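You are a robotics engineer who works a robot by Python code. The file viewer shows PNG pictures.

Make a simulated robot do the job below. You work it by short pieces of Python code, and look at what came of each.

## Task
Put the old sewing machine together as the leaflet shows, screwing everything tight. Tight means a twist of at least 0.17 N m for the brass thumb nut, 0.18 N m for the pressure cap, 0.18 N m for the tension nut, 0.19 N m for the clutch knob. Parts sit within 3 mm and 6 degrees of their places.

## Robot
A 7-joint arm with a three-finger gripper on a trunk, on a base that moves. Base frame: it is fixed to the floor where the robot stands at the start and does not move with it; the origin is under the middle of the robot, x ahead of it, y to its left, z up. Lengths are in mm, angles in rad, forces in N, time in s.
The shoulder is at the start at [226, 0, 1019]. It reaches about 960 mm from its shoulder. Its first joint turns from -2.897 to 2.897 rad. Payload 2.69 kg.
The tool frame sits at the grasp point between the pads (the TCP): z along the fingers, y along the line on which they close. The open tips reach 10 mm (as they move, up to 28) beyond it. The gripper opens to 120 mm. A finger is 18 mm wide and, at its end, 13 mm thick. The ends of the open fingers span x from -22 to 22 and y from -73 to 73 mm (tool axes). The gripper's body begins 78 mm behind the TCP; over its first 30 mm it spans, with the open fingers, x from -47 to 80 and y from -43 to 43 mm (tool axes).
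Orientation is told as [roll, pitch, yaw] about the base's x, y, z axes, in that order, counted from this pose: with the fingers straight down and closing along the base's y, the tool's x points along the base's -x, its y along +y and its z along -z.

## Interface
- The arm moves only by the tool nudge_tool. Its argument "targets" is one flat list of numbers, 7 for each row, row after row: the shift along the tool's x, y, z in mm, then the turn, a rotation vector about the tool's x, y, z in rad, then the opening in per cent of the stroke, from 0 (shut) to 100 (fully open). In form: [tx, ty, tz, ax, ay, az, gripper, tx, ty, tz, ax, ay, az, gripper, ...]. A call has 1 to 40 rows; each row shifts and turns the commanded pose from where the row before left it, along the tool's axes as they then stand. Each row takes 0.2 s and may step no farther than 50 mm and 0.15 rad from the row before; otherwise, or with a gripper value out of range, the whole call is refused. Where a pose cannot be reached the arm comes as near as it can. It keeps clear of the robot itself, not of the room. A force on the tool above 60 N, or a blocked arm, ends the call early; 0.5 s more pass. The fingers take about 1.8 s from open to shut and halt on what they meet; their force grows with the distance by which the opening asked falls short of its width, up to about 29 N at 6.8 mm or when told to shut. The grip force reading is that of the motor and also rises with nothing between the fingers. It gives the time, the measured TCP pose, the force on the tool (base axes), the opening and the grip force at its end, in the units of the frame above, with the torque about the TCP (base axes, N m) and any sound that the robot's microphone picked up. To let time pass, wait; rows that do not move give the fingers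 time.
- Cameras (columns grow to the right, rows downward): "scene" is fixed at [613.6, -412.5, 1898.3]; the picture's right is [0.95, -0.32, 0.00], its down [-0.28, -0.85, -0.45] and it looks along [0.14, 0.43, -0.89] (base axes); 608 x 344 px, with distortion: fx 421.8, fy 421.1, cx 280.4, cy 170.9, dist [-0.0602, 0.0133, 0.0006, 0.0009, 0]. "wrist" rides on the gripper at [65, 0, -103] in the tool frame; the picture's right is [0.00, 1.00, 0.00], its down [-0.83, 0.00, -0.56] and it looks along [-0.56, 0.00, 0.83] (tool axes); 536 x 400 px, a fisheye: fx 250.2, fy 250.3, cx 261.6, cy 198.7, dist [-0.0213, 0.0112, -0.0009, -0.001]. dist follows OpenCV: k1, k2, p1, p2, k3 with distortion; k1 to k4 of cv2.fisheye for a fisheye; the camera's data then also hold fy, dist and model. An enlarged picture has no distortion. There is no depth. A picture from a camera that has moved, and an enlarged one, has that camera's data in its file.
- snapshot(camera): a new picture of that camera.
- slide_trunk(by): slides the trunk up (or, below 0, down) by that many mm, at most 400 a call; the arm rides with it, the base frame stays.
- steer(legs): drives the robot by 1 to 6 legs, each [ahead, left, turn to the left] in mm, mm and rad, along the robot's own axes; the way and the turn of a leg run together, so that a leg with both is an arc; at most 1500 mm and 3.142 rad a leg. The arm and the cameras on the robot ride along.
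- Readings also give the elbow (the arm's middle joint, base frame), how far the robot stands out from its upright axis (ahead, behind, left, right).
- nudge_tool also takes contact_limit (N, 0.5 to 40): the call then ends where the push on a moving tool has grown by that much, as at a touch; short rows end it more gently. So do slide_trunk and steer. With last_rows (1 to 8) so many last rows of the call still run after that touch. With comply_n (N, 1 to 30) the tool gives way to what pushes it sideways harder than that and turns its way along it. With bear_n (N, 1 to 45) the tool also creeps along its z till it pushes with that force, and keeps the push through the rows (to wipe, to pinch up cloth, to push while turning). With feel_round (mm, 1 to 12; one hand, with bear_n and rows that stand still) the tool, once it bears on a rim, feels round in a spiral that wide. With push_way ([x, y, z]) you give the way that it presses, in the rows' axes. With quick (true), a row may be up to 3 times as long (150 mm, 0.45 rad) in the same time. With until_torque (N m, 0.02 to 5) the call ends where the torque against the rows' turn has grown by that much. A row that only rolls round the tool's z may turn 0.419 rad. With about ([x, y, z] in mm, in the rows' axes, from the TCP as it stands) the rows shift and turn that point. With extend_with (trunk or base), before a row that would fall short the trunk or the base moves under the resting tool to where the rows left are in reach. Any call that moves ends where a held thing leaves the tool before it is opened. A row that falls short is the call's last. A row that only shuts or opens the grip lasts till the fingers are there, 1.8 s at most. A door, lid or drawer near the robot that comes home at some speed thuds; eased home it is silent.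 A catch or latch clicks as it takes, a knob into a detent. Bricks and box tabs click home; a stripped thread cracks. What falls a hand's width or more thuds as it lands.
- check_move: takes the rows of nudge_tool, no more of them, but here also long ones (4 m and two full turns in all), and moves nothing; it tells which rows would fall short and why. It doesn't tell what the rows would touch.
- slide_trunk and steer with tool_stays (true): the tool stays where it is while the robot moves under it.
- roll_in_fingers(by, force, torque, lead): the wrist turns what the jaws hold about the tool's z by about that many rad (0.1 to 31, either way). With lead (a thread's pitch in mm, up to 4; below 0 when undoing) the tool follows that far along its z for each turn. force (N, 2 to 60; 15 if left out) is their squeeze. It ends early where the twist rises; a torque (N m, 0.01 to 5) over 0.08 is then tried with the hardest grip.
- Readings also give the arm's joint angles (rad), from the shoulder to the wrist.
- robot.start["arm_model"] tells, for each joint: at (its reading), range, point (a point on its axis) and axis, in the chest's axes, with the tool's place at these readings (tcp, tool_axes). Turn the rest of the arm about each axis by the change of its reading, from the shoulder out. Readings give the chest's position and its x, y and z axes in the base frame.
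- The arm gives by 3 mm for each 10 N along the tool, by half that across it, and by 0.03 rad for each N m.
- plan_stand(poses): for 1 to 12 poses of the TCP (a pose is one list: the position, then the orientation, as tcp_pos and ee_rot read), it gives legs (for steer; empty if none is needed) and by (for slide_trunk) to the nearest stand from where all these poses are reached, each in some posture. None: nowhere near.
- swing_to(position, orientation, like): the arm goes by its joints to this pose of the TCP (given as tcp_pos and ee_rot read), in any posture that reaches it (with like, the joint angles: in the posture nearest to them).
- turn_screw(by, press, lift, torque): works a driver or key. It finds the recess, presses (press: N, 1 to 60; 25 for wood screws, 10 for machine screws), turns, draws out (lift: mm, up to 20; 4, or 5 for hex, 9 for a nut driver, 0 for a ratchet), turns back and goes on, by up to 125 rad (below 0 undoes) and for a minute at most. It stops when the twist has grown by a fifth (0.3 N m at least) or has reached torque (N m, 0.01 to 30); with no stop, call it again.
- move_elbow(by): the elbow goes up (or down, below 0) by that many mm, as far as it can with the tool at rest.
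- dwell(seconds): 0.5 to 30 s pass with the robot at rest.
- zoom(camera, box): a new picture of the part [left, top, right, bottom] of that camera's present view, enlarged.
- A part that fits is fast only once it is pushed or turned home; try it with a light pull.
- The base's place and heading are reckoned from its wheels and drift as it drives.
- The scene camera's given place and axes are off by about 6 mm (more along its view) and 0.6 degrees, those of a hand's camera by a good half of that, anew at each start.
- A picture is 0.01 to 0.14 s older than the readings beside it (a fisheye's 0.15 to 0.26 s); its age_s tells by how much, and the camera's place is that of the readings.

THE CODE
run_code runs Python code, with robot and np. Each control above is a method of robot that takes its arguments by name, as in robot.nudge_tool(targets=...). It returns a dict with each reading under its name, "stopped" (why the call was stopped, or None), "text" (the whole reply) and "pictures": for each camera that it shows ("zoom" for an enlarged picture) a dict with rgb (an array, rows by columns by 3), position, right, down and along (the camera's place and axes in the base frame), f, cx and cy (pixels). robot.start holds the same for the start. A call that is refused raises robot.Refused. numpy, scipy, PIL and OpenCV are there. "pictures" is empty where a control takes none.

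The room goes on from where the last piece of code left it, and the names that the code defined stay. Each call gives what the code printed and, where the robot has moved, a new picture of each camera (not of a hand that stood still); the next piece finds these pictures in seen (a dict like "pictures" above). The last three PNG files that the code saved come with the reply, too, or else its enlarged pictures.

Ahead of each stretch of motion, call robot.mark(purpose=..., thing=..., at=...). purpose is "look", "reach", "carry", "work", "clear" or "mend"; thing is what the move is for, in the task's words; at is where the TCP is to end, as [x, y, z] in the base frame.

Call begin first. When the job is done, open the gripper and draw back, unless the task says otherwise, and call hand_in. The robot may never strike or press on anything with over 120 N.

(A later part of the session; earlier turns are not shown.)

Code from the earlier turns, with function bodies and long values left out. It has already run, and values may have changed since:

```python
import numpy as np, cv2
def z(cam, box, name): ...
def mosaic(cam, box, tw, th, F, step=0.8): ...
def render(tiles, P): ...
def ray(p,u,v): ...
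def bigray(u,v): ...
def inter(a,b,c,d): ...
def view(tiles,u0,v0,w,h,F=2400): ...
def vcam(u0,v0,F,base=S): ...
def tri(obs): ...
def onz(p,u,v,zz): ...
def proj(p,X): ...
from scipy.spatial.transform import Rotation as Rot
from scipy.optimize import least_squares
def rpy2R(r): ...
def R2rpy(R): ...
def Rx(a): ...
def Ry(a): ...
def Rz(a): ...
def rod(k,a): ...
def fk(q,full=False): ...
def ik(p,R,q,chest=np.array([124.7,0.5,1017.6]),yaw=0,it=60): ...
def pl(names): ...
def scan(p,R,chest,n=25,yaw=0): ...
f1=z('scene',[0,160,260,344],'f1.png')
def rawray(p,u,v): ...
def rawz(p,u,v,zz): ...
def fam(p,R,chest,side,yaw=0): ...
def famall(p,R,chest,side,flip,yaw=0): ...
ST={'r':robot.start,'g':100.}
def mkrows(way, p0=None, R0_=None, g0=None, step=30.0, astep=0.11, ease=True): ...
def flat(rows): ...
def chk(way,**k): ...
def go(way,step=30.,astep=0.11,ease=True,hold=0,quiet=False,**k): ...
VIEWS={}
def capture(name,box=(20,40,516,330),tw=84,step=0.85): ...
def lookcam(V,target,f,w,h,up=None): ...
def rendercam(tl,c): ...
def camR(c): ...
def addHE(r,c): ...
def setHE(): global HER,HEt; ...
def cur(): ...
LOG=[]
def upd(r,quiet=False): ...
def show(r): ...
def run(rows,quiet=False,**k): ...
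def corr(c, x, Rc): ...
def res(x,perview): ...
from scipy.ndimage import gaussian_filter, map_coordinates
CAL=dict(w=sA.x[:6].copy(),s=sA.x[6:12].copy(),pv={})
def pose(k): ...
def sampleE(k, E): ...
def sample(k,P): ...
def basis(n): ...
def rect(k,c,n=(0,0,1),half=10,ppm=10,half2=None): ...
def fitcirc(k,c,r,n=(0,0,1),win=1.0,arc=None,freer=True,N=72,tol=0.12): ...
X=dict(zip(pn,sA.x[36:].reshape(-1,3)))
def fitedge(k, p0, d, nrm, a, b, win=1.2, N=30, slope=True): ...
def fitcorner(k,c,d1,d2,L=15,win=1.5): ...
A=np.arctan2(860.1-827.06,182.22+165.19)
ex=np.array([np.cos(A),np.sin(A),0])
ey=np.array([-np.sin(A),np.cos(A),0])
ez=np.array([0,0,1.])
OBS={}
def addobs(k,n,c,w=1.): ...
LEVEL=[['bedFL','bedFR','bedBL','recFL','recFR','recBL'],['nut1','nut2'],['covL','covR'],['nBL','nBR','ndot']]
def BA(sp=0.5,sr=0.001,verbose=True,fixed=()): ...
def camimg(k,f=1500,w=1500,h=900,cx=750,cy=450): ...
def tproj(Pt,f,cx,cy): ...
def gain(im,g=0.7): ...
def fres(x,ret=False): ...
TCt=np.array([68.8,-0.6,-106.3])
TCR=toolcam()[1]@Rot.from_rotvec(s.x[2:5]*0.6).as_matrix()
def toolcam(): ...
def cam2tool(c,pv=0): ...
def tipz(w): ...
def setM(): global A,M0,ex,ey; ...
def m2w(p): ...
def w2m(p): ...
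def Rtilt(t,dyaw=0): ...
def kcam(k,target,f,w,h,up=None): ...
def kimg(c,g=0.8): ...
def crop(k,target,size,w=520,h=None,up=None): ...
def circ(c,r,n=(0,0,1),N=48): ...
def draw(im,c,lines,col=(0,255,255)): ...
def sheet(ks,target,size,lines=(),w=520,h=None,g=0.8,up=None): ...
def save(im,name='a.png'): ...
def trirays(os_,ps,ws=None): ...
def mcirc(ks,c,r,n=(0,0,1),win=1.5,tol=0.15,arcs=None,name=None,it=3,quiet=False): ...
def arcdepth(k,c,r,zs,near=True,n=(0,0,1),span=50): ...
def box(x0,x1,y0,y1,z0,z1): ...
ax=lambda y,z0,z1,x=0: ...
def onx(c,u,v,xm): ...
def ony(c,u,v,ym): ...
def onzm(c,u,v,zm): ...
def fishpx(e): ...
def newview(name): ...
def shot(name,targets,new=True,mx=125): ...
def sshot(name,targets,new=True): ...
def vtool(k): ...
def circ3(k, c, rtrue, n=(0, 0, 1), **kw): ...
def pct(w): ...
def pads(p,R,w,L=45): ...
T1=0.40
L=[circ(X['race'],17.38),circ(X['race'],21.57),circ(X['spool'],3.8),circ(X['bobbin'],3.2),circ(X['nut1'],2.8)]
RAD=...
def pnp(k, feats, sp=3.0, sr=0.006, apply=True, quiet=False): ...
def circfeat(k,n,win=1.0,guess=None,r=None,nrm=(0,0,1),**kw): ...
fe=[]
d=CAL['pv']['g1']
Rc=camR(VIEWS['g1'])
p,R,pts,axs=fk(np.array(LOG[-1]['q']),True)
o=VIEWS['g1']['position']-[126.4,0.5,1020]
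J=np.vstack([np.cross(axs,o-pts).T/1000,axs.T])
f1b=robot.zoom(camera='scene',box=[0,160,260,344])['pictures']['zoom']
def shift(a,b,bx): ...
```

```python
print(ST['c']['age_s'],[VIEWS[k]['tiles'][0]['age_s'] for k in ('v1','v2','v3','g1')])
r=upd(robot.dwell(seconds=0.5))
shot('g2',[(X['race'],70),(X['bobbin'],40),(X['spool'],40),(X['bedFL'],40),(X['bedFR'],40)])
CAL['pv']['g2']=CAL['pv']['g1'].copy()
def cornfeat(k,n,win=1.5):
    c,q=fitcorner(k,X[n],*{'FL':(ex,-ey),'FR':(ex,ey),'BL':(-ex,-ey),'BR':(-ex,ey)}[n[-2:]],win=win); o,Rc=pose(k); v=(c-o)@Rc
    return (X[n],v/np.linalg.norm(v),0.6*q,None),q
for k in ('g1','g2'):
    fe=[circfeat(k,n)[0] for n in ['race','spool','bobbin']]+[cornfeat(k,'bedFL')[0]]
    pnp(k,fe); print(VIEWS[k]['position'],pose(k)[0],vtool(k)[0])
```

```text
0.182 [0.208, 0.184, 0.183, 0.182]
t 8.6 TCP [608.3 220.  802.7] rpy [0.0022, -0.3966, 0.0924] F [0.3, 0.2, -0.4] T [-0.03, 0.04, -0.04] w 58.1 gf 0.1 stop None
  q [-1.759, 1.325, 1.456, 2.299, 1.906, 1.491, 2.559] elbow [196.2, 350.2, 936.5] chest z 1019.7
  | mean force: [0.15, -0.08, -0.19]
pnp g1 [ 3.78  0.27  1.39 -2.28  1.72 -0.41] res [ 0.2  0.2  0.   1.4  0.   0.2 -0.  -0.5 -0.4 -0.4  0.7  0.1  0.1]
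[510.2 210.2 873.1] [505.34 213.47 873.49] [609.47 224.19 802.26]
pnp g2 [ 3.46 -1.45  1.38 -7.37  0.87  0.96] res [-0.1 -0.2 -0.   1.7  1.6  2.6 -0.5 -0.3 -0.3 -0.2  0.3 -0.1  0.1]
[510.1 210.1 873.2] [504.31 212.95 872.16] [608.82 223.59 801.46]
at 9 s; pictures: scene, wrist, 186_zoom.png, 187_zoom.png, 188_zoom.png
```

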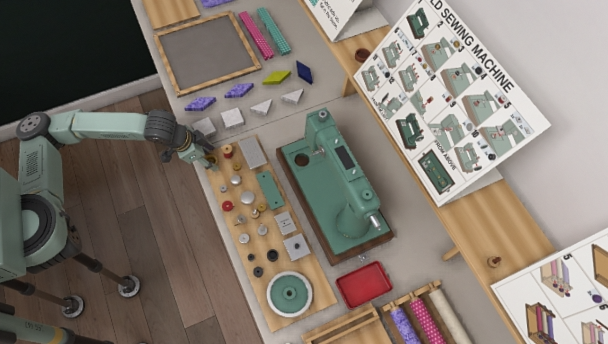

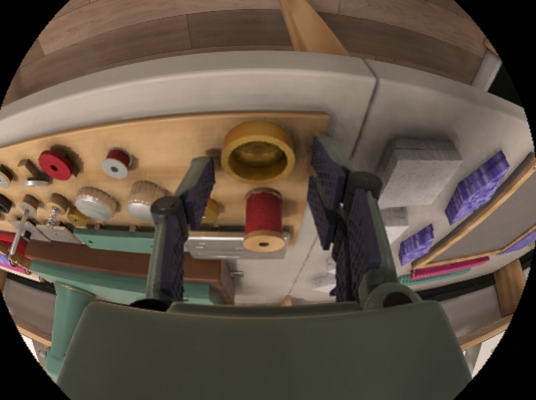

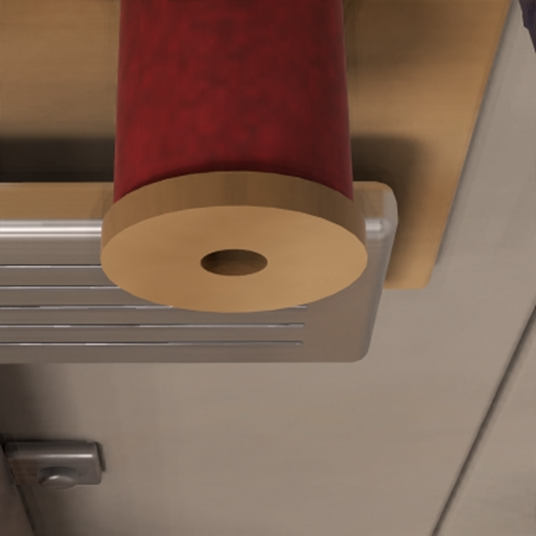

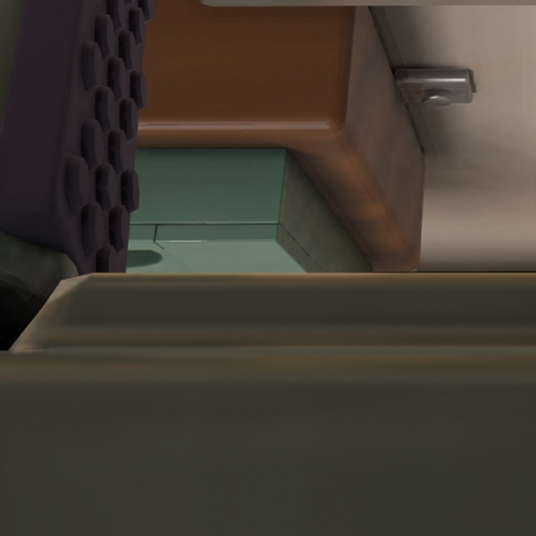

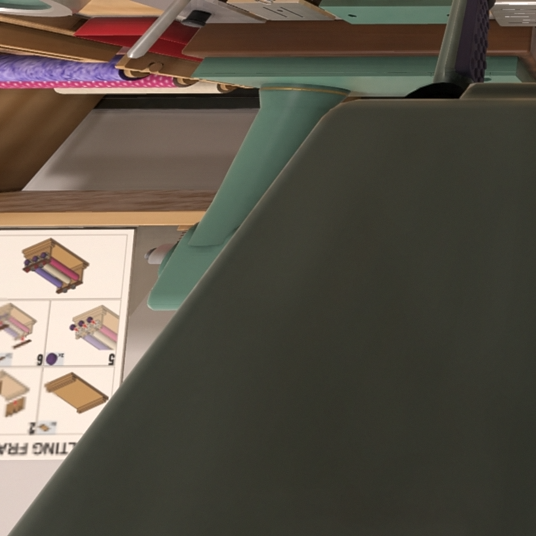

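```python
import inspect
SIG={'v1':(3,0.004),'v2':(3,0.008),'v3':(3,0.004),'g1':(2,0.003)}
def BA(sp=0.4,sr=0.0008,verbose=True,allv=False):
    cnt={}
    for k,n in OBS: cnt[n]=cnt.get(n,0)+1
    ps=sorted(n for n in cnt if cnt[n]>1)
    keys=[(k,n) for k,n in OBS if n in ps]; vs=sorted({k for k,n in keys if k[0]!='s'}); Rcs={k:camR(VIEWS[k]) for k in vs+['s']}
    nv=len(vs); ci=np.array([nv if k[0]=='s' else vs.index(k) for k,n in keys]); pi=np.array([ps.index(n) for k,n in keys])
    E=np.array([OBS[q][0] for q in keys]); Wt=np.array([OBS[q][1] for q in keys])*np.where(ci==nv,2.5,1)
    B1=np.cross(E,[0,1,0.]); B1/=np.linalg.norm(B1,axis=1)[:,None]; B2=np.cross(E,B1)
    P0=np.array([VIEWS[k]['position'] for k in vs+['s']]); RR=np.array([Rcs[k] for k in vs+['s']])
    SP=np.array([SIG.get(k,(sp,sr))[0] for k in vs])[:,None]; SR=np.array([SIG.get(k,(sp,sr))[1] for k in vs])[:,None]
    setHE(); t0=HER.T@(TCt-HEt); r0=Rot.from_matrix(HER.T@TCR).as_rotvec()
    def f(x):
        d=x[12:12+6*nv].reshape(nv,6); Xs=x[12+6*nv:].reshape(-1,3); xx=np.vstack([x[:6]+d,x[6:12]])
        o=P0+np.einsum('nij,nj->ni',RR,xx[:,:3]); Rt=RR@Rot.from_rotvec(xx[:,3:]).as_matrix()
        e=np.einsum('ni,nij->nj',Xs[pi]-o[ci],Rt[ci]); e/=np.linalg.norm(e,axis=1)[:,None]
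        out=[(e*B1).sum(1)*Wt/2.5e-4,(e*B2).sum(1)*Wt/2.5e-4,(x[:3]-t0)/1.2,(x[3:6]-r0)/0.003,x[6:9]/6,x[9:12]/0.01,(d[:,:3]/SP).ravel(),(d[:,3:]/SR).ravel()]
        for L in LEVEL:
            zz=np.array([Xs[ps.index(n),2] for n in L if n in ps]); out.append((zz-zz.mean())/0.08)
        return np.concatenate(out)
    x0=np.r_[CAL['w'],CAL['s'],np.concatenate([CAL['pv'].get(k,np.zeros(6)) for k in vs]),np.concatenate([X[n] for n in ps])]
    s=least_squares(f,x0,loss='soft_l1',f_scale=2,x_scale='jac',max_nfev=60)
    old={n:w2m(X[n]) for n in X if n not in ps}
    CAL['w']=s.x[:6]; CAL['s']=s.x[6:12]
    for i,k in enumerate(vs): CAL['pv'][k]=s.x[12+6*i:18+6*i]
    for n,xx in zip(ps,s.x[12+6*nv:].reshape(-1,3)): X[n]=xx
    setM()
    for n in old: X[n]=m2w(old[n])
    m=len(keys); rr=np.hypot(s.fun[:m],s.fun[m:2*m]); sc=np.array([1,1,1,1e3,1e3,1e3])
    if verbose:
        print('cost %.1f'%s.cost,'n',len(s.fun)-len(x0),'wrist',CAL['w']*sc,'prior',np.r_[t0,r0]*sc,'scene',CAL['s']*sc)
        for k in (vs if allv else vs[-4:]): print('   ',k,Rcs[k]@CAL['pv'][k][:3],Rcs[k]@CAL['pv'][k][3:]*1e3)
        print('   worst',[(keys[i],round(float(rr[i]),1)) for i in np.argsort(-rr)[:4]],'A %.3f'%np.degrees(A),'M0',M0,'bed',np.linalg.norm(X['bedFL']-X['bedFR']).round(2))
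def obscirc(k,ns,win=1.0,qmin=0.7):
    for n in ns:
        ft,q=circfeat(k,n,win)
        if q>=qmin: OBS[(k,n)]=(ft[1],0.7*q)
        else: print('skip',k,n,q)
obscirc('g1',['race','spool','bobbin']); obscirc('g2',['race','spool','bobbin'])
BA(allv=True)
c,q=circ3('g2',X['race'],17.38,tol=0.2); c2_,q2=circ3('g2',X['race'],21.57,tol=0.25); p,R=vtool('g2'); print(X['race'],c-X['race'],c2_-X['race'],q,q2,'in tool',R.T@(X['race']+ez*(-3.7)-p),cur()[0],p)
save(sheet(['g2'],c,90,[circ(X['race'],17.38),circ(X['race'],21.57)]+pads(p,R,r['gripper_width']),w=500)[0])
```

```text
cost 28.2 n 117 wrist [-0.97 -2.06 -6.82 -1.54  0.84  4.08] prior [-0.94 -2.17 -6.31 -2.04  1.15  2.75] scene [-1.78  0.75  6.81 -2.37  9.04 -4.41]
    g1 [0.25 0.52 0.77] [-0.11 -0.53  1.02]
    g2 [-0.05  0.11 -0.15] [-0.11  0.22  0.05]
    v0 [ 0.1 -0.   0.1] [ 0.24 -0.28 -0.25]
    v1 [-1.99 -3.38  0.54] [-1.45  1.63 -0.23]
    v2 [-0.84 -2.46  1.04] [-2.62  2.67 -0.13]
    v3 [-0.39 -2.99  0.99] [-2.15  0.52 -0.78]
   worst [(('v2', 'nBR'), 4.3), (('v0', 'nut1'), 2.5), (('s', 'nBR'), 2.0), (('s', 'bedFL'), 1.5)] A 5.345 M0 [919.19   5.55 819.43] bed 350.37
[611.88 217.17 778.03] [-0.08 -0.01  0.08] [ 0.29  0.02 -0.26] 0.9583333333333334 0.9722222222222222 in tool [ 7.29 -2.28 28.68] [607.41 218.84 803.79] [607.35 218.95 803.61]
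at 9 s; pictures: a.png
```

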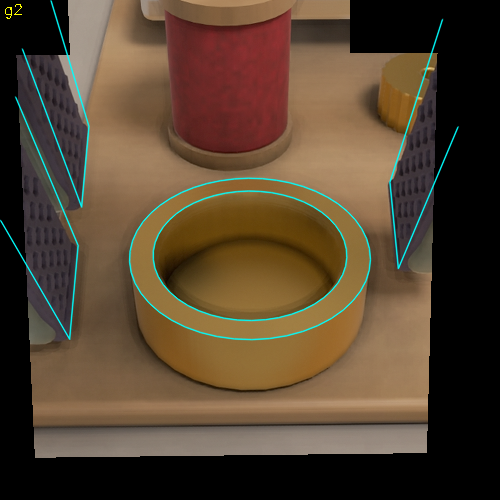

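```python
g=pct(39.0)
r=run([[0.8,-2.3,0.7,0,0,0,44],[0,0,0,0,0,0,g],[0,0,0,0,0,0,g]])
shot('g3',[(X['race'],70)]); p,R=vtool('g3')
c,q=circ3('g3',X['race'],17.38,tol=0.2); print(c-X['race'],q,R.T@(c-3.7*ez-p))
save(sheet(['g3'],c,75,[circ(c,17.38),circ(c,21.57)]+pads(p,R,r['gripper_width']),w=700)[0])
```

```text
t 9.8 TCP [605.8 216.6 804.1] rpy [0.0027, -0.3995, 0.0886] F [0.6, 0.6, 2.3] T [0.02, -0.01, 0.05] w 42.9 gf 11.5 stop None
  q [-1.759, 1.323, 1.457, 2.306, 1.909, 1.489, 2.55] elbow [196.2, 350.2, 936.5] chest z 1019.8
  | mean force: [0.76, 0.29, 2.79]
[-1.91  0.18  0.52] 0.9722222222222222 [ 7.52  0.26 28.55]
at 10 s; pictures: scene, wrist, a.png
```

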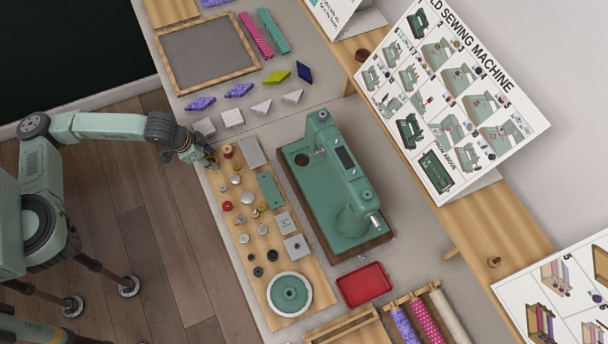

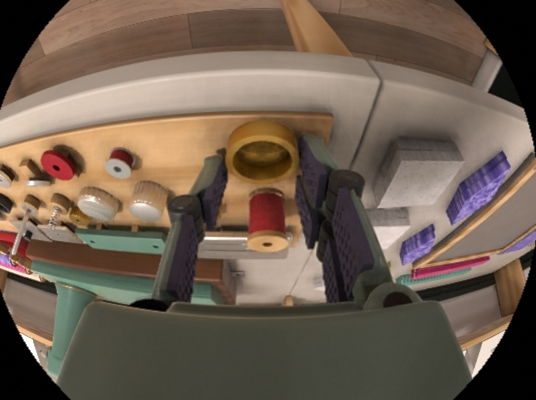

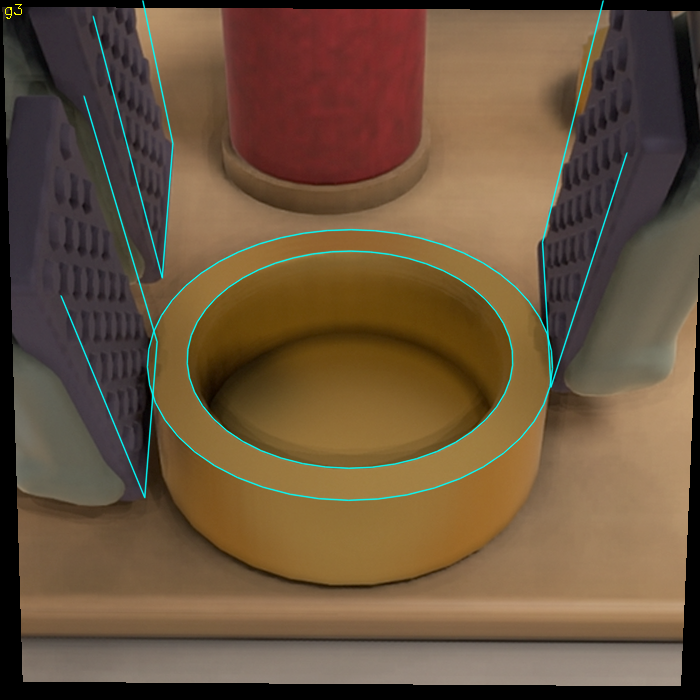

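```python
hold_t=R.T@(c-p); hold_n=R.T@ez   # top centre and axis of the held ring, tool frame
Rg=Rtilt(T1); W_=X['well']; print(w2m(W_))
top=W_+ez*(4+7+13)
pt=top-Rg@hold_t; p0,_=cur()
robot.mark(purpose='carry',thing='brass shuttle cup',at=(pt-[0,0,10]).round().tolist())
way=[(p0+[0,0,15],None,None,12),(p0+[5,-5,60],Rg,None,28),(pt-ex*130+ey*35+ez*22,Rg,None,36),(pt-ex*30+ez*12,Rg,None,30),(pt,Rg,None,14)]
chk(way)
r=go(way,hold=3)
shot('w1',[(top-ez*10,85),(X['bedFL'],30),(X['recBL'],30),(X['recFR'],25)]); sshot('s1',[W_])
p,R=vtool('w1'); c=p+R@hold_t
save(sheet(['w1','s1'],top-ez*12,100,[circ(c,17.38),circ(c,21.57),circ(W_,22.38)]+pads(p,R,r['gripper_width']),w=800)[0])
```

```text
[-43.38 115.24  -3.9 ]
every row is in reach
t 13.3 TCP [862.6 117.4 863.7] rpy [0.002, -0.399, 0.0971] F [0.5, -0.3, -1.1] T [0.0, -0.02, 0.0] w 42.9 gf 11.7 stop None
  q [-0.96, 1.524, 1.363, 1.56, 1.871, 1.468, 2.464] elbow [460.5, 271.1, 1008.4] chest z 1018.2
  | mean force: [-0.08, 0.33, -0.71]
at 13 s; pictures: scene, wrist, a.png
```

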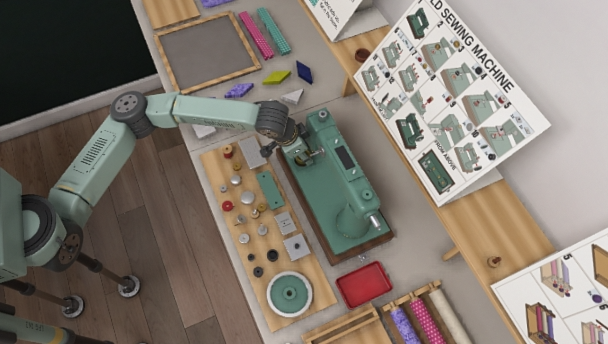

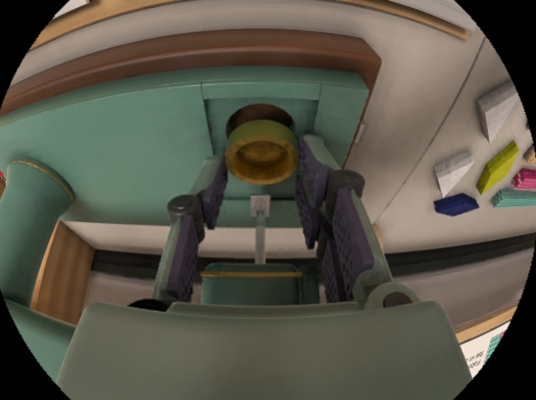

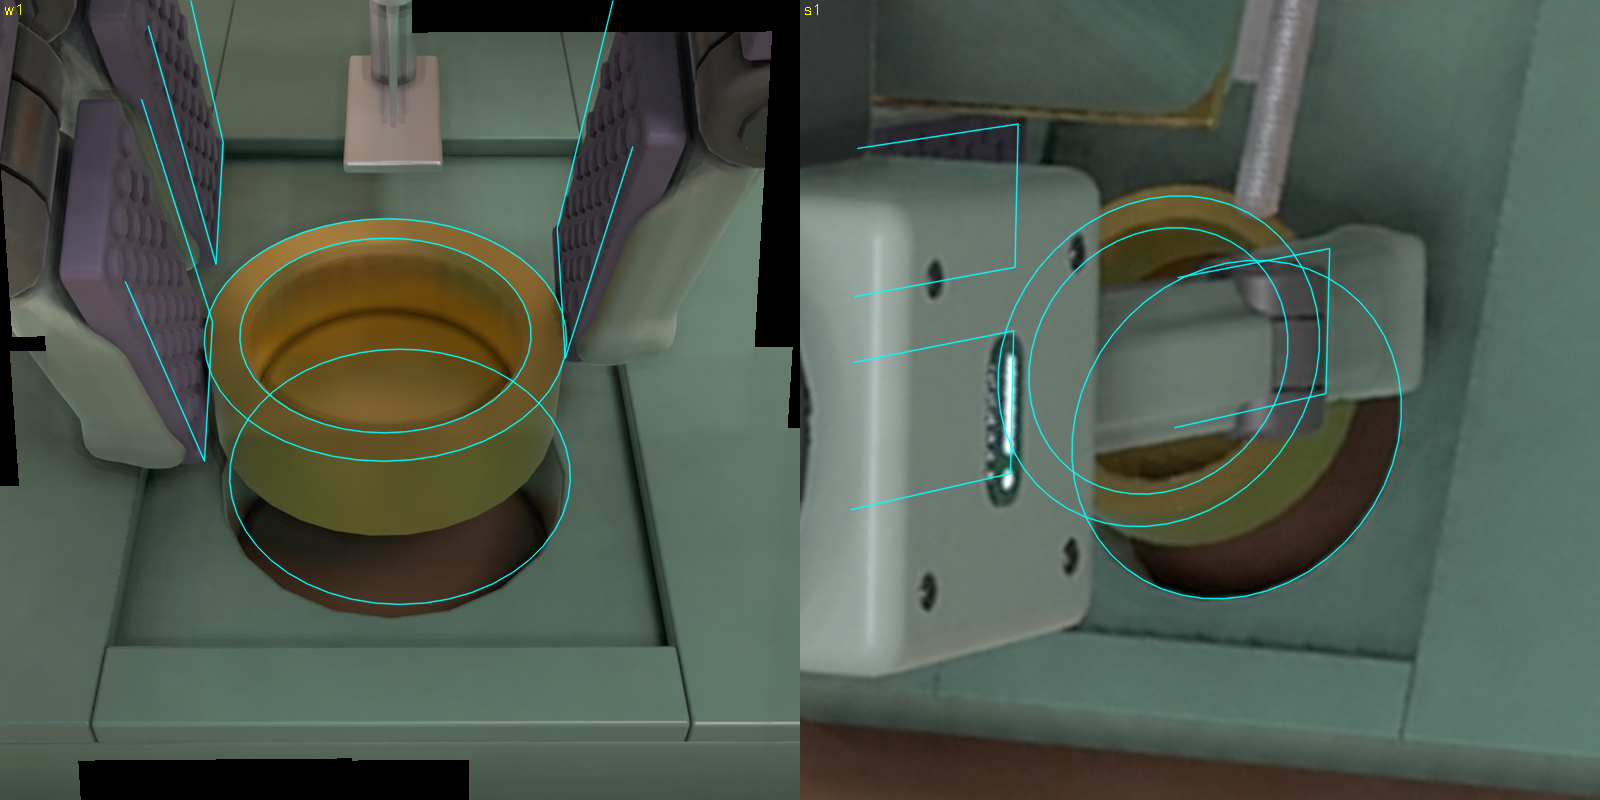

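```python
X['recBR']=m2w([w2m(X['recBL'])[0],w2m(X['recFR'])[1],0])
shot('w1',[(X['bedFR'],25),(X['bedBL'],25)],new=False)
def obscorn(k,ns,win=2.0,qmin=0.5):
    ims=[]
    for n in ns:
        ft,q=cornfeat(k,n,win); o,Rc=pose(k); d=Rc@ft[1]; c=o+d*np.linalg.norm(X[n]-o)
        cam=crop(k,c,14,200); im=kimg(cam); cv2.circle(im,(100,100),1,(255,0,0),-1); cv2.putText(im,'%s %.2f'%(n,q),(2,12),0,0.45,(255,255,0),1); ims.append(im)
        if q>=qmin: OBS[(k,n)]=(ft[1],0.7*q)
    return np.hstack(ims)
CAL['pv']['w1']=np.r_[camR(VIEWS['w1']).T@(ex*1.5-ey*1.0),0,0,0]
im=obscorn('w1',['recFL','recFR','recBR','bedFL','bedFR','bedBL']); im2=obscorn('v2',['recBR']); save(np.hstack([im,im2]))
ft,q=circfeat('w1','well',1.2,arc=(-10,190),freer=False); print(q)
```

```text
0.9861111111111112
at 13 s; pictures: a.png
```

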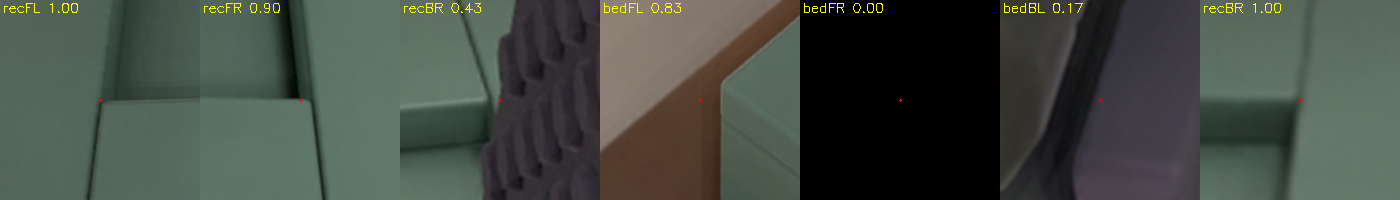

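```python
def pickobs(k,n,cam,uv,w=0.6):
    OBS[(k,n)]=(ray(cam,*uv)@pose(k)[1],w)
for n,uv in dict(recFL=(103,101),recFR=(111,101),recBR=(87,94),bedFL=(121,82)).items():
    ft,q=cornfeat('w1',n,2.0); o,Rc=pose('w1'); cam=crop('w1',o+Rc@ft[1]*np.linalg.norm(X[n]-o),14,200); pickobs('w1',n,cam,uv)
ft,q=circfeat('w1','well',1.0,arc=(-10,190),freer=False); OBS[('w1','well')]=(ft[1],0.5)
LEVEL[0].append('recBR')
BA()
for n in ['recFL','recFR','recBL','recBR','well']: print(n,w2m(X[n]))
p,R=vtool('w1'); c=p+R@hold_t
ci,q=circ3('w1',c,17.38,tol=0.2); co,q2=circ3('w1',c,21.57,tol=0.25); cw_,q3=circ3('w1',X['well'],22.3,tol=0.3,arc=(-20,200))
print('ring',w2m(c),w2m(ci),q,w2m(co),q2,'well',w2m(cw_),q3,'axis',R@hold_n)
print(arcdepth('w1',c,21.5,(-16,-10)))
W_=X['well']
save(sheet(['w1','s1'],top-ez*12,100,[circ(c,17.38),circ(c,21.57),circ(c-13*ez,21.57),circ(W_,22.38),np.array([X[n] for n in ['recFL','recFR','recBR','recBL','recFL']])],w=800)[0])
```

```text
cost 36.2 n 127 wrist [-1.06 -2.01 -6.6  -0.54  2.16  3.22] prior [-0.99 -2.25 -5.87 -1.36  0.83  2.6 ] scene [-2.67  0.54 11.87 -2.41  8.79 -4.63]
    v1 [-2.17 -1.74 -0.57] [-1.82  0.69 -1.37]
    v2 [-1.11 -1.58 -0.03] [-2.24  1.41 -1.3 ]
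    v3 [-0.58 -2.83  0.47] [-1.74 -0.28 -1.62]
    w1 [ 0.18 -0.2   0.2 ] [-0.38  0.04  0.41]
   worst [(('v2', 'nBR'), 4.3), (('v0', 'nut1'), 2.6), (('v3', 'bedFL'), 2.1), (('s', 'nBR'), 2.0)] A 5.321 M0 [917.8    6.71 819.12] bed 349.09
recFL [-72.56 146.55   0.03]
recFR [-72.6  82.8  -0. ]
recBL [ 29.98 146.95   0.01]
recBR [30.54 82.86 -0.  ]
well [-43.45 114.71  -3.8 ]
ring [-40.24 115.54  19.07] [-40.04 115.57  18.97] 0.9027777777777778 [-39.9  115.58  18.82] 0.9861111111111112 well [-43.57 114.72  -3.81] 0.9722222222222222 axis [0. 0. 1.]
[(-12.75, 8.2), (-15.05, 0.4), (-14.55, 0.3)]
at 13 s; pictures: a.png
```

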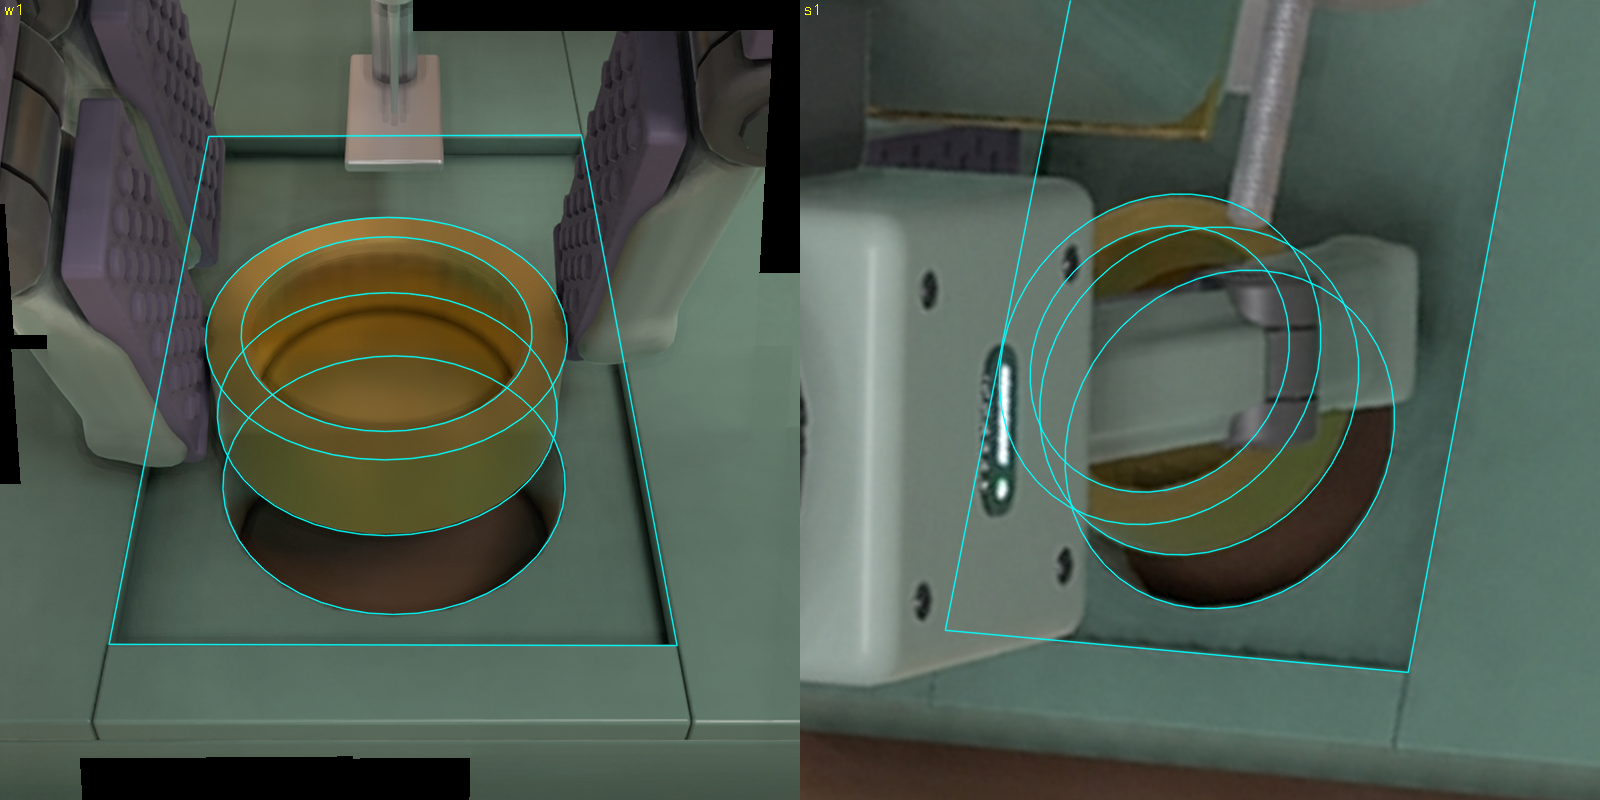

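```python
RAD.update(race=17.33,well=22.3)
def rel(dm,g=None,n=1,hold=3,quiet=False,**k):
    # shift given in machine axes
    d=dm[0]*ex+dm[1]*ey+dm[2]*ez; R=cur()[1]; g=ST['g'] if g is None else g
    w=np.linspace(1.5,0.7,n) if n>1 else np.ones(1); w/=w.sum()
    return run([[*(R.T@d*f),0,0,0,g] for f in w]+[[0,0,0,0,0,0,g]]*hold,quiet,**k)
r=rel([-3.1,-0.85,-8.8],n=3)
shot('w2',[(W_+ez*5,85)]); sshot('s2',[W_])
def bedpose(k,ref='w1',quiet=False):
    # align the bed's front strip and seams with the reference view
    fe=[]
    for n,off in (('recFL',[-4,0,0]),('recFR',[-4,0,0])):
        pass
p,R=vtool('w2'); c=p+R@hold_t
ci,q=circ3('w2',c,17.33,tol=0.2); cw_,q3=circ3('w2',W_,22.3,tol=0.3,arc=(40,140),win=0.6,freer=False)
print('ring',w2m(c),w2m(ci),q,'well',w2m(cw_),q3)
RECT=[np.array([X[n] for n in ['recFL','recFR','recBR','recBL','recFL']])]
save(sheet(['w2','s2'],W_+ez*3,80,[circ(c,21.5),circ(c-12.8*ez,21.5),circ(W_,22.3)]+RECT,w=900)[0])
```

```text
t 14.6 TCP [861.  117.4 855.9] rpy [0.0008, -0.3969, 0.1009] F [0.9, -0.1, -0.2] T [-0.02, 0.01, 0.02] w 42.9 gf 11.3 stop None
  q [-0.969, 1.513, 1.377, 1.578, 1.881, 1.459, 2.454] elbow [459.7, 278.1, 1006.1] chest z 1018.2
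  | mean force: [-0.19, -0.12, -0.66]
ring [-42.21 115.78  11.27] [-42.39 115.81  11.53] 0.8888888888888888 well [-43.28 114.61  -3.8 ] 0.6944444444444444
at 15 s; pictures: scene, wrist, a.png
```

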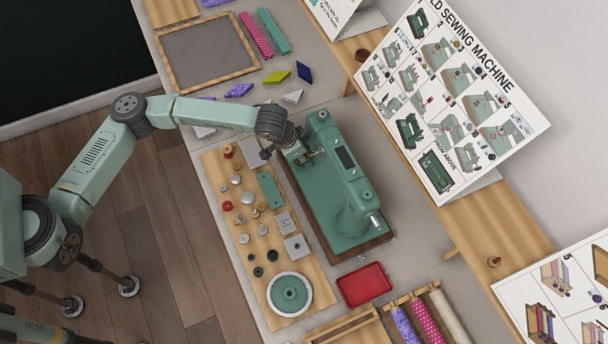

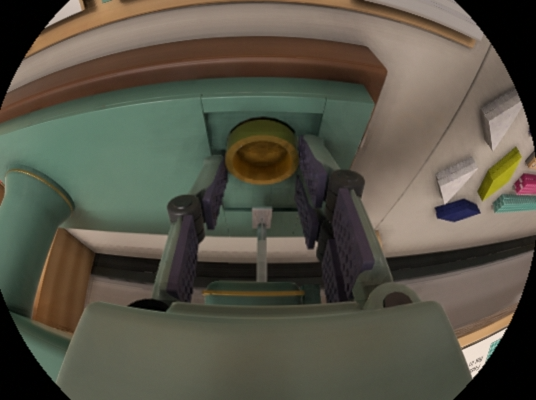

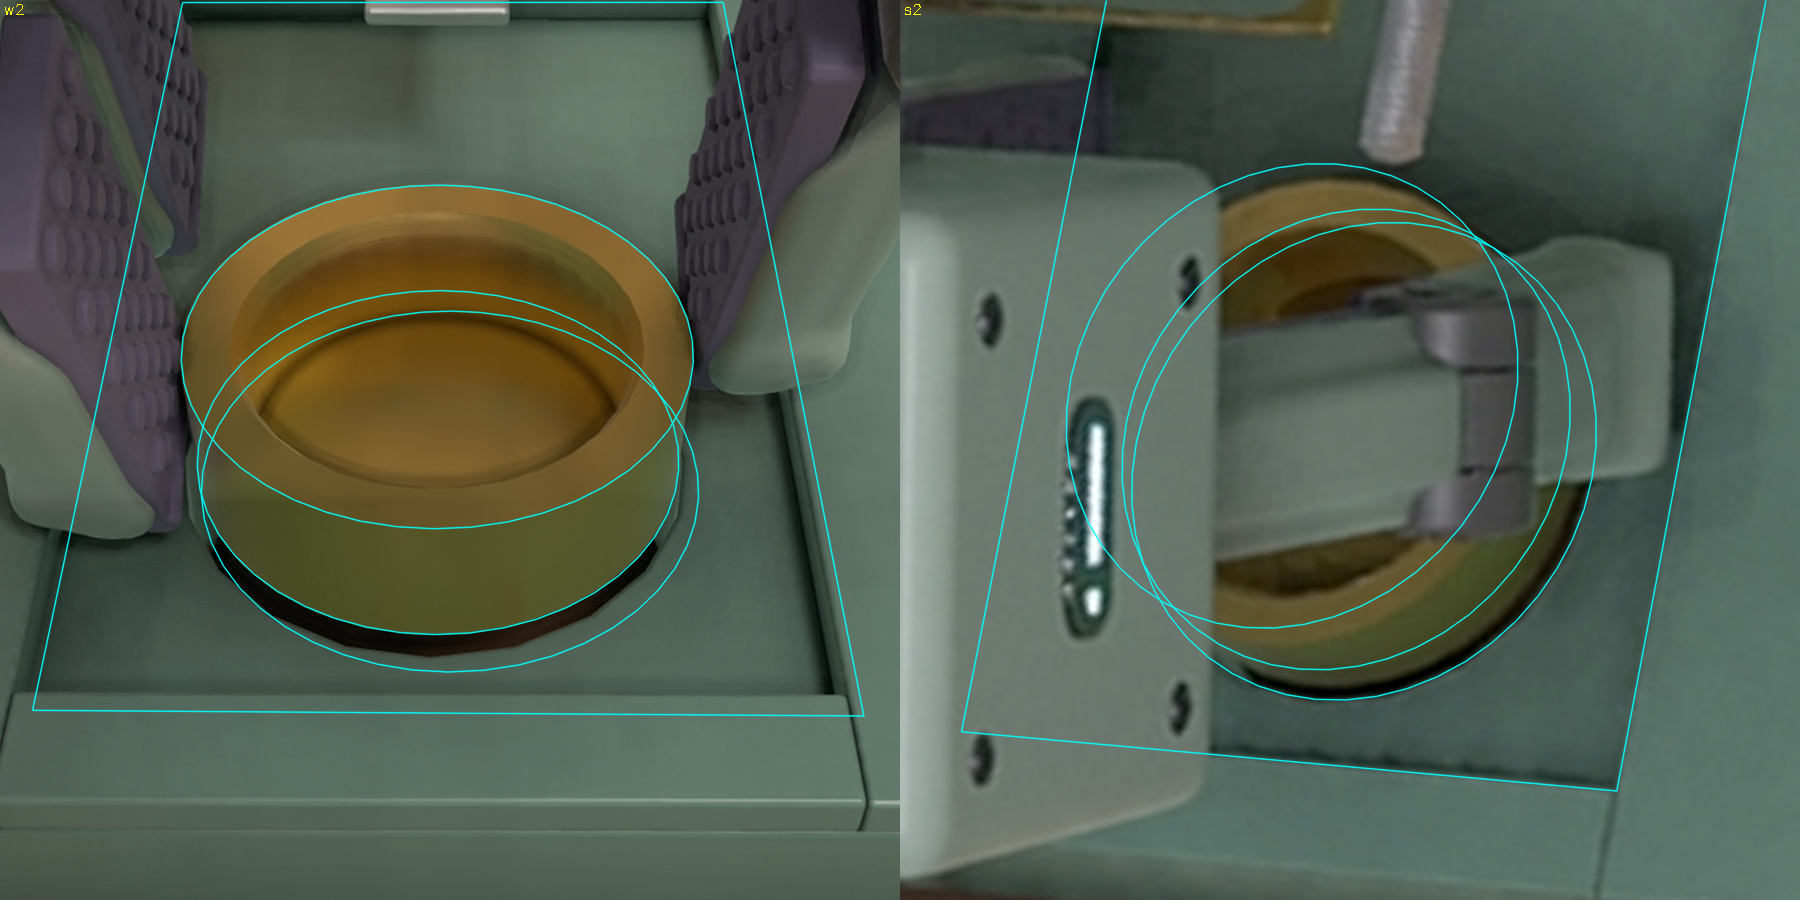

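```python
CMD=[]   # log of commanded rows
_run0=run
def run(rows,quiet=False,**k):
    rows=np.array(rows,float).reshape(-1,7); r=_run0(rows,quiet,**k); CMD.append((rows,r['stopped'],k,len(LOG)-1)); return r
r=rel([0,-0.2,-2.8],n=2,hold=2,contact_limit=4)
if r['stopped'] is None and abs(r['force'][2])<4:
    robot.mark(purpose='clear',thing='brass shuttle cup',at=cur()[0].round().tolist())
    r=run([[0,0,0,0,0,0,pct(49)]]+[[0,0,0,0,0,0,pct(49)]]*3)
shot('w3',[(W_,85)]); sshot('s3',[W_])
save(sheet(['w3','s3'],W_,80,[],w=800)[0])
```

```text
t 15.6 TCP [859.4 115.  853.7] rpy [0.0026, -0.3966, 0.0986] F [0.6, -1.2, 0.4] T [0.0, 0.02, 0.01] w 42.9 gf 11.1 stop None
  q [-0.967, 1.511, 1.379, 1.578, 1.885, 1.457, 2.452] elbow [460.6, 276.0, 1002.6] chest z 1018.2
  | mean force: [0.45, -1.03, 1.39]
t 17.0 TCP [859.6 115.6 853.5] rpy [0.0002, -0.3994, 0.102] F [2.5, -0.7, 0.4] T [-0.03, -0.05, -0.02] w 49.1 gf 0.0 stop None
  q [-0.969, 1.51, 1.379, 1.58, 1.885, 1.454, 2.45] elbow [456.4, 276.5, 999.9] chest z 1018.2
  | mean force: [1.61, -1.58, 1.08]
at 17 s; pictures: scene, wrist, a.png
```

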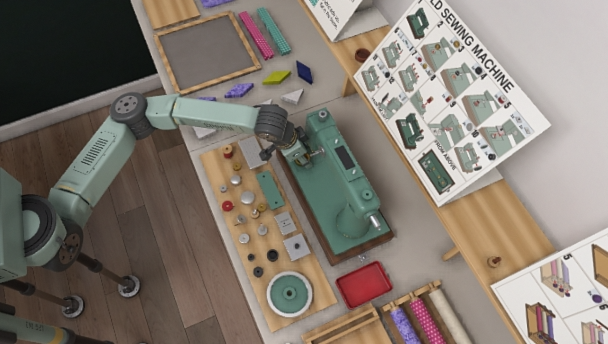

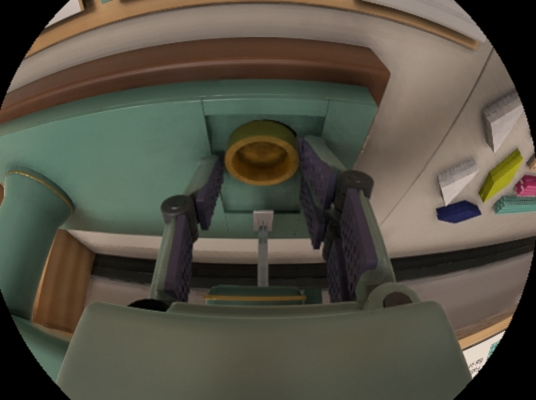

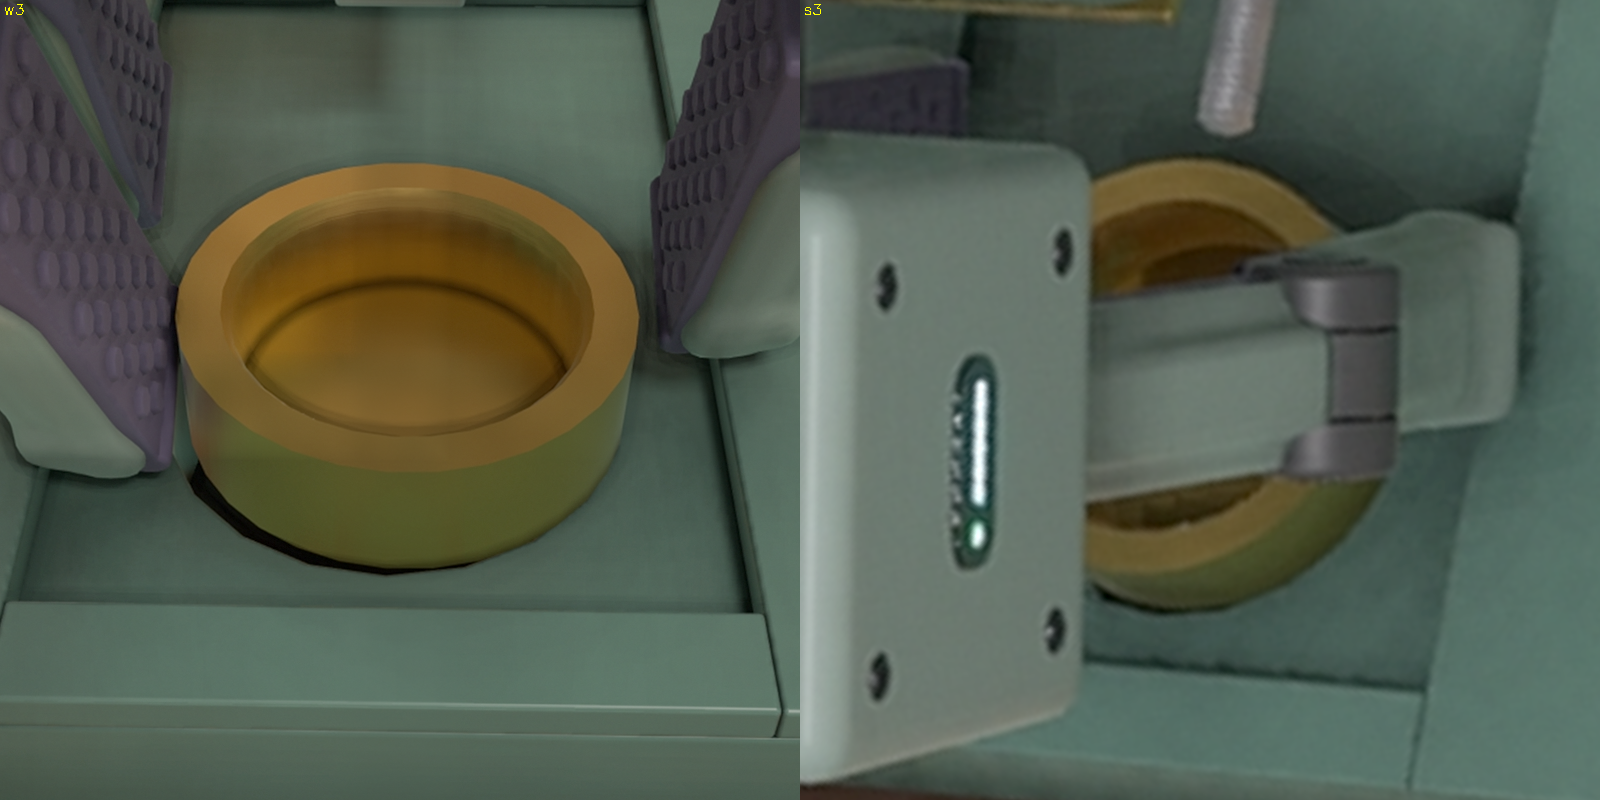

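```python
TF={}  # template features: name -> (ref view, point, normal, half size)
def hp(im,s=12): 
    g=np.log(im.mean(2)+8).astype(np.float32); return gaussian_filter(g,1.0)-gaussian_filter(g,s)
def tmatch(k,n,srch=4.0,ppm=10):
    ref,P,nr,half=TF[n]; e1,e2,nn=basis(nr)
    a=rect(ref,P,nr,half,ppm); b=rect(k,P,nr,half+srch,ppm)
    if (b.sum(2)==0).mean()>0.3: return None,0
    m=cv2.matchTemplate(hp(b),hp(a),cv2.TM_CCOEFF_NORMED); j,i=np.unravel_index(m.argmax(),m.shape)
    if not(0<i<m.shape[1]-1 and 0<j<m.shape[0]-1): return None,0
    du=0.5*(m[j,i-1]-m[j,i+1])/(m[j,i-1]-2*m[j,i]+m[j,i+1]); dv=0.5*(m[j-1,i]-m[j+1,i])/(m[j-1,i]-2*m[j,i]+m[j+1,i])
    return P+e1*((i+du)/ppm-srch)+e2*((j+dv)/ppm-srch),float(m.max())
def tfeats(k,ns,qmin=0.6,srch=4.0,quiet=False):
    o,Rc=pose(k); fe=[]; info=[]
    for n in ns:
        c,q=tmatch(k,n,srch); info.append((n,round(q,2)))
        if c is not None and q>qmin: v=(c-o)@Rc; fe.append((TF[n][1],v/np.linalg.norm(v),q,None))
    if not quiet: print(info)
    return fe
def locate(k,ns,extra=lambda:[],sp=1.5,sr=0.003,qmin=0.6):
    pnp(k,tfeats(k,ns,qmin,quiet=True)+extra(),sp,sr,quiet=True); s=pnp(k,tfeats(k,ns,qmin,srch=1.5)+extra(),sp,sr,quiet=True)
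    p,R=vtool(k); print('located',k,'TCP m',w2m(p),'rpy',np.round(R2rpy(R)-[0,0,A],4).tolist(),'corr',camR(VIEWS[k])@CAL['pv'][k][:3],'maxres %.1f'%np.abs(s.fun[6:]).max()); return p,R
for n,pm in dict(rFL=[-72.6,146.6,0],rFR=[-72.6,82.8,0],sFL=[-81.5,146.6,0],sFR=[-81.5,82.8,0],bFL=[-81,173,0],rBR=[30.3,83.5,0],footL=[-5,120,16.5],footR=[-5,109.5,16.5]).items(): TF[n]=('w1',m2w(pm),(0,0,1),3.5)
BEDF=['rFL','rFR','sFL','sFR','bFL','rBR','footL','footR']
shot('w3',[(X['bedFL'],20),(m2w([10,105,10]),45)],new=False)
print(w2m(vtool('w1')[0]),R2rpy(vtool('w1')[1])-[0,0,A])
for k in ('w2','w3'):
    p,R=locate(k,BEDF); ci,q=circ3(k,p+R@hold_t,17.33,tol=0.2); print('ring top',w2m(ci),q,'held model',w2m(p+R@hold_t),'low corner',w2m(p+R@[22,24,27.8]))
```

```text
[-44.38 115.21  44.6 ] [ 0.   -0.4   0.01]
[('rFL', 0.98), ('rFR', 0.99), ('sFL', 0.67), ('sFR', 0.96), ('bFL', 0), ('rBR', 0.47), ('footL', 0.85), ('footR', 0.85)]
located w2 TCP m [-47.23 114.1   35.66] rpy [0.0006, -0.3952, 0.0064] corr [-0.68 -1.24 -0.97] maxres 0.3
ring top [-43.23 114.44  10.28] 0.9166666666666666 held model [-43.16 114.41  10.12] low corner [-56.99 138.05   1.55]
[('rFL', 0.97), ('rFR', 0.99), ('sFL', 0.95), ('sFR', 0.94), ('bFL', 0.69), ('rBR', 0.54), ('footL', 0.83), ('footR', 0.82)]
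located w3 TCP m [-47.16 113.13  33.17] rpy [0.001, -0.3974, 0.0077] corr [ 0.84 -0.57 -0.98] maxres 0.7
ring top [-43.65 113.34   8.85] 0.8888888888888888 held model [-43.03 113.46   7.64] low corner [-56.88 137.09  -0.96]
at 17 s; pictures: 226_zoom.png, 227_zoom.png
```

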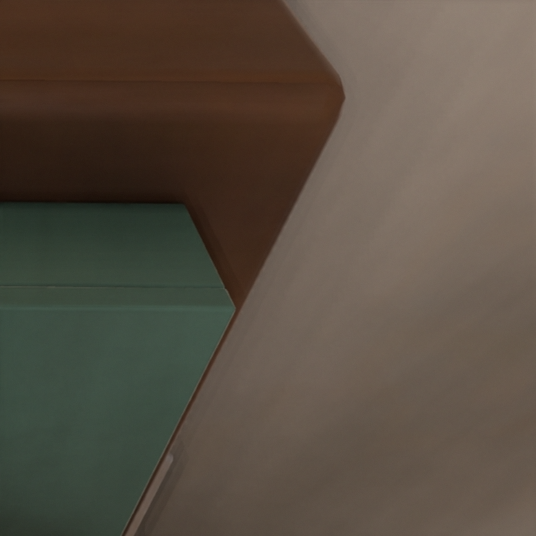

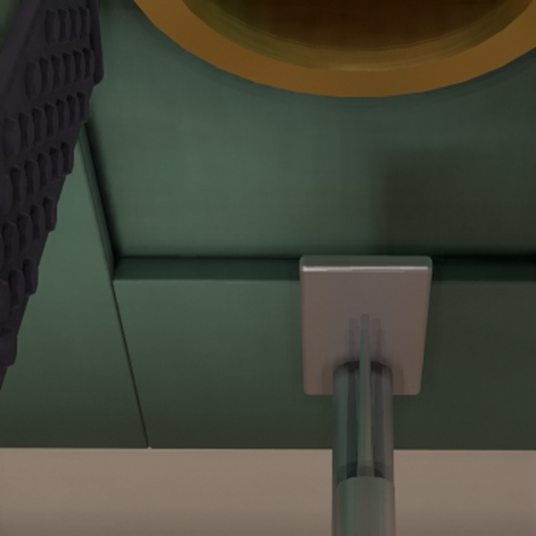

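```python
robot.mark(purpose='mend',thing='brass shuttle cup',at=(cur()[0]+ey).round().tolist())
R=cur()[1]; g=pct(43.9)
r=run([[*(R.T@(ez*0.6)),0,0,0,g],[*(R.T@(ez*0.8)),0,0,0,g],[*(R.T@(ey*0.5)),0,0,0,g],[*(R.T@(ey*0.5)),0,0,0,g]]+[[0,0,0,0,0,0,g]]*3)
shot('w4',[(W_,85),(m2w([10,105,10]),45)]); sshot('s4',[W_]); p,R=locate('w4',BEDF)
save(sheet(['w4','s4'],W_,80,[],w=700)[0])
```

```text
t 18.8 TCP [860.4 117.4 853.6] rpy [-0.0044, -0.4003, 0.1031] F [0.1, -2.1, -1.5] T [-0.16, -0.08, 0.0] w 43.8 gf 0.2 stop None
  q [-0.972, 1.508, 1.377, 1.581, 1.883, 1.452, 2.452] elbow [456.2, 277.2, 1004.1] chest z 1018.1
  | mean force: [1.0, -2.28, -2.0]
[('rFL', 0.97), ('rFR', 0.99), ('sFL', 0.41), ('sFR', 0.94), ('bFL', 0), ('rBR', 0.54), ('footL', 0.84), ('footR', 0.82)]
located w4 TCP m [-47.47 113.69  33.96] rpy [-0.0053, -0.3985, 0.0096] corr [-0.34 -1.71 -0.29] maxres 0.4
at 19 s; pictures: scene, wrist, a.png
```

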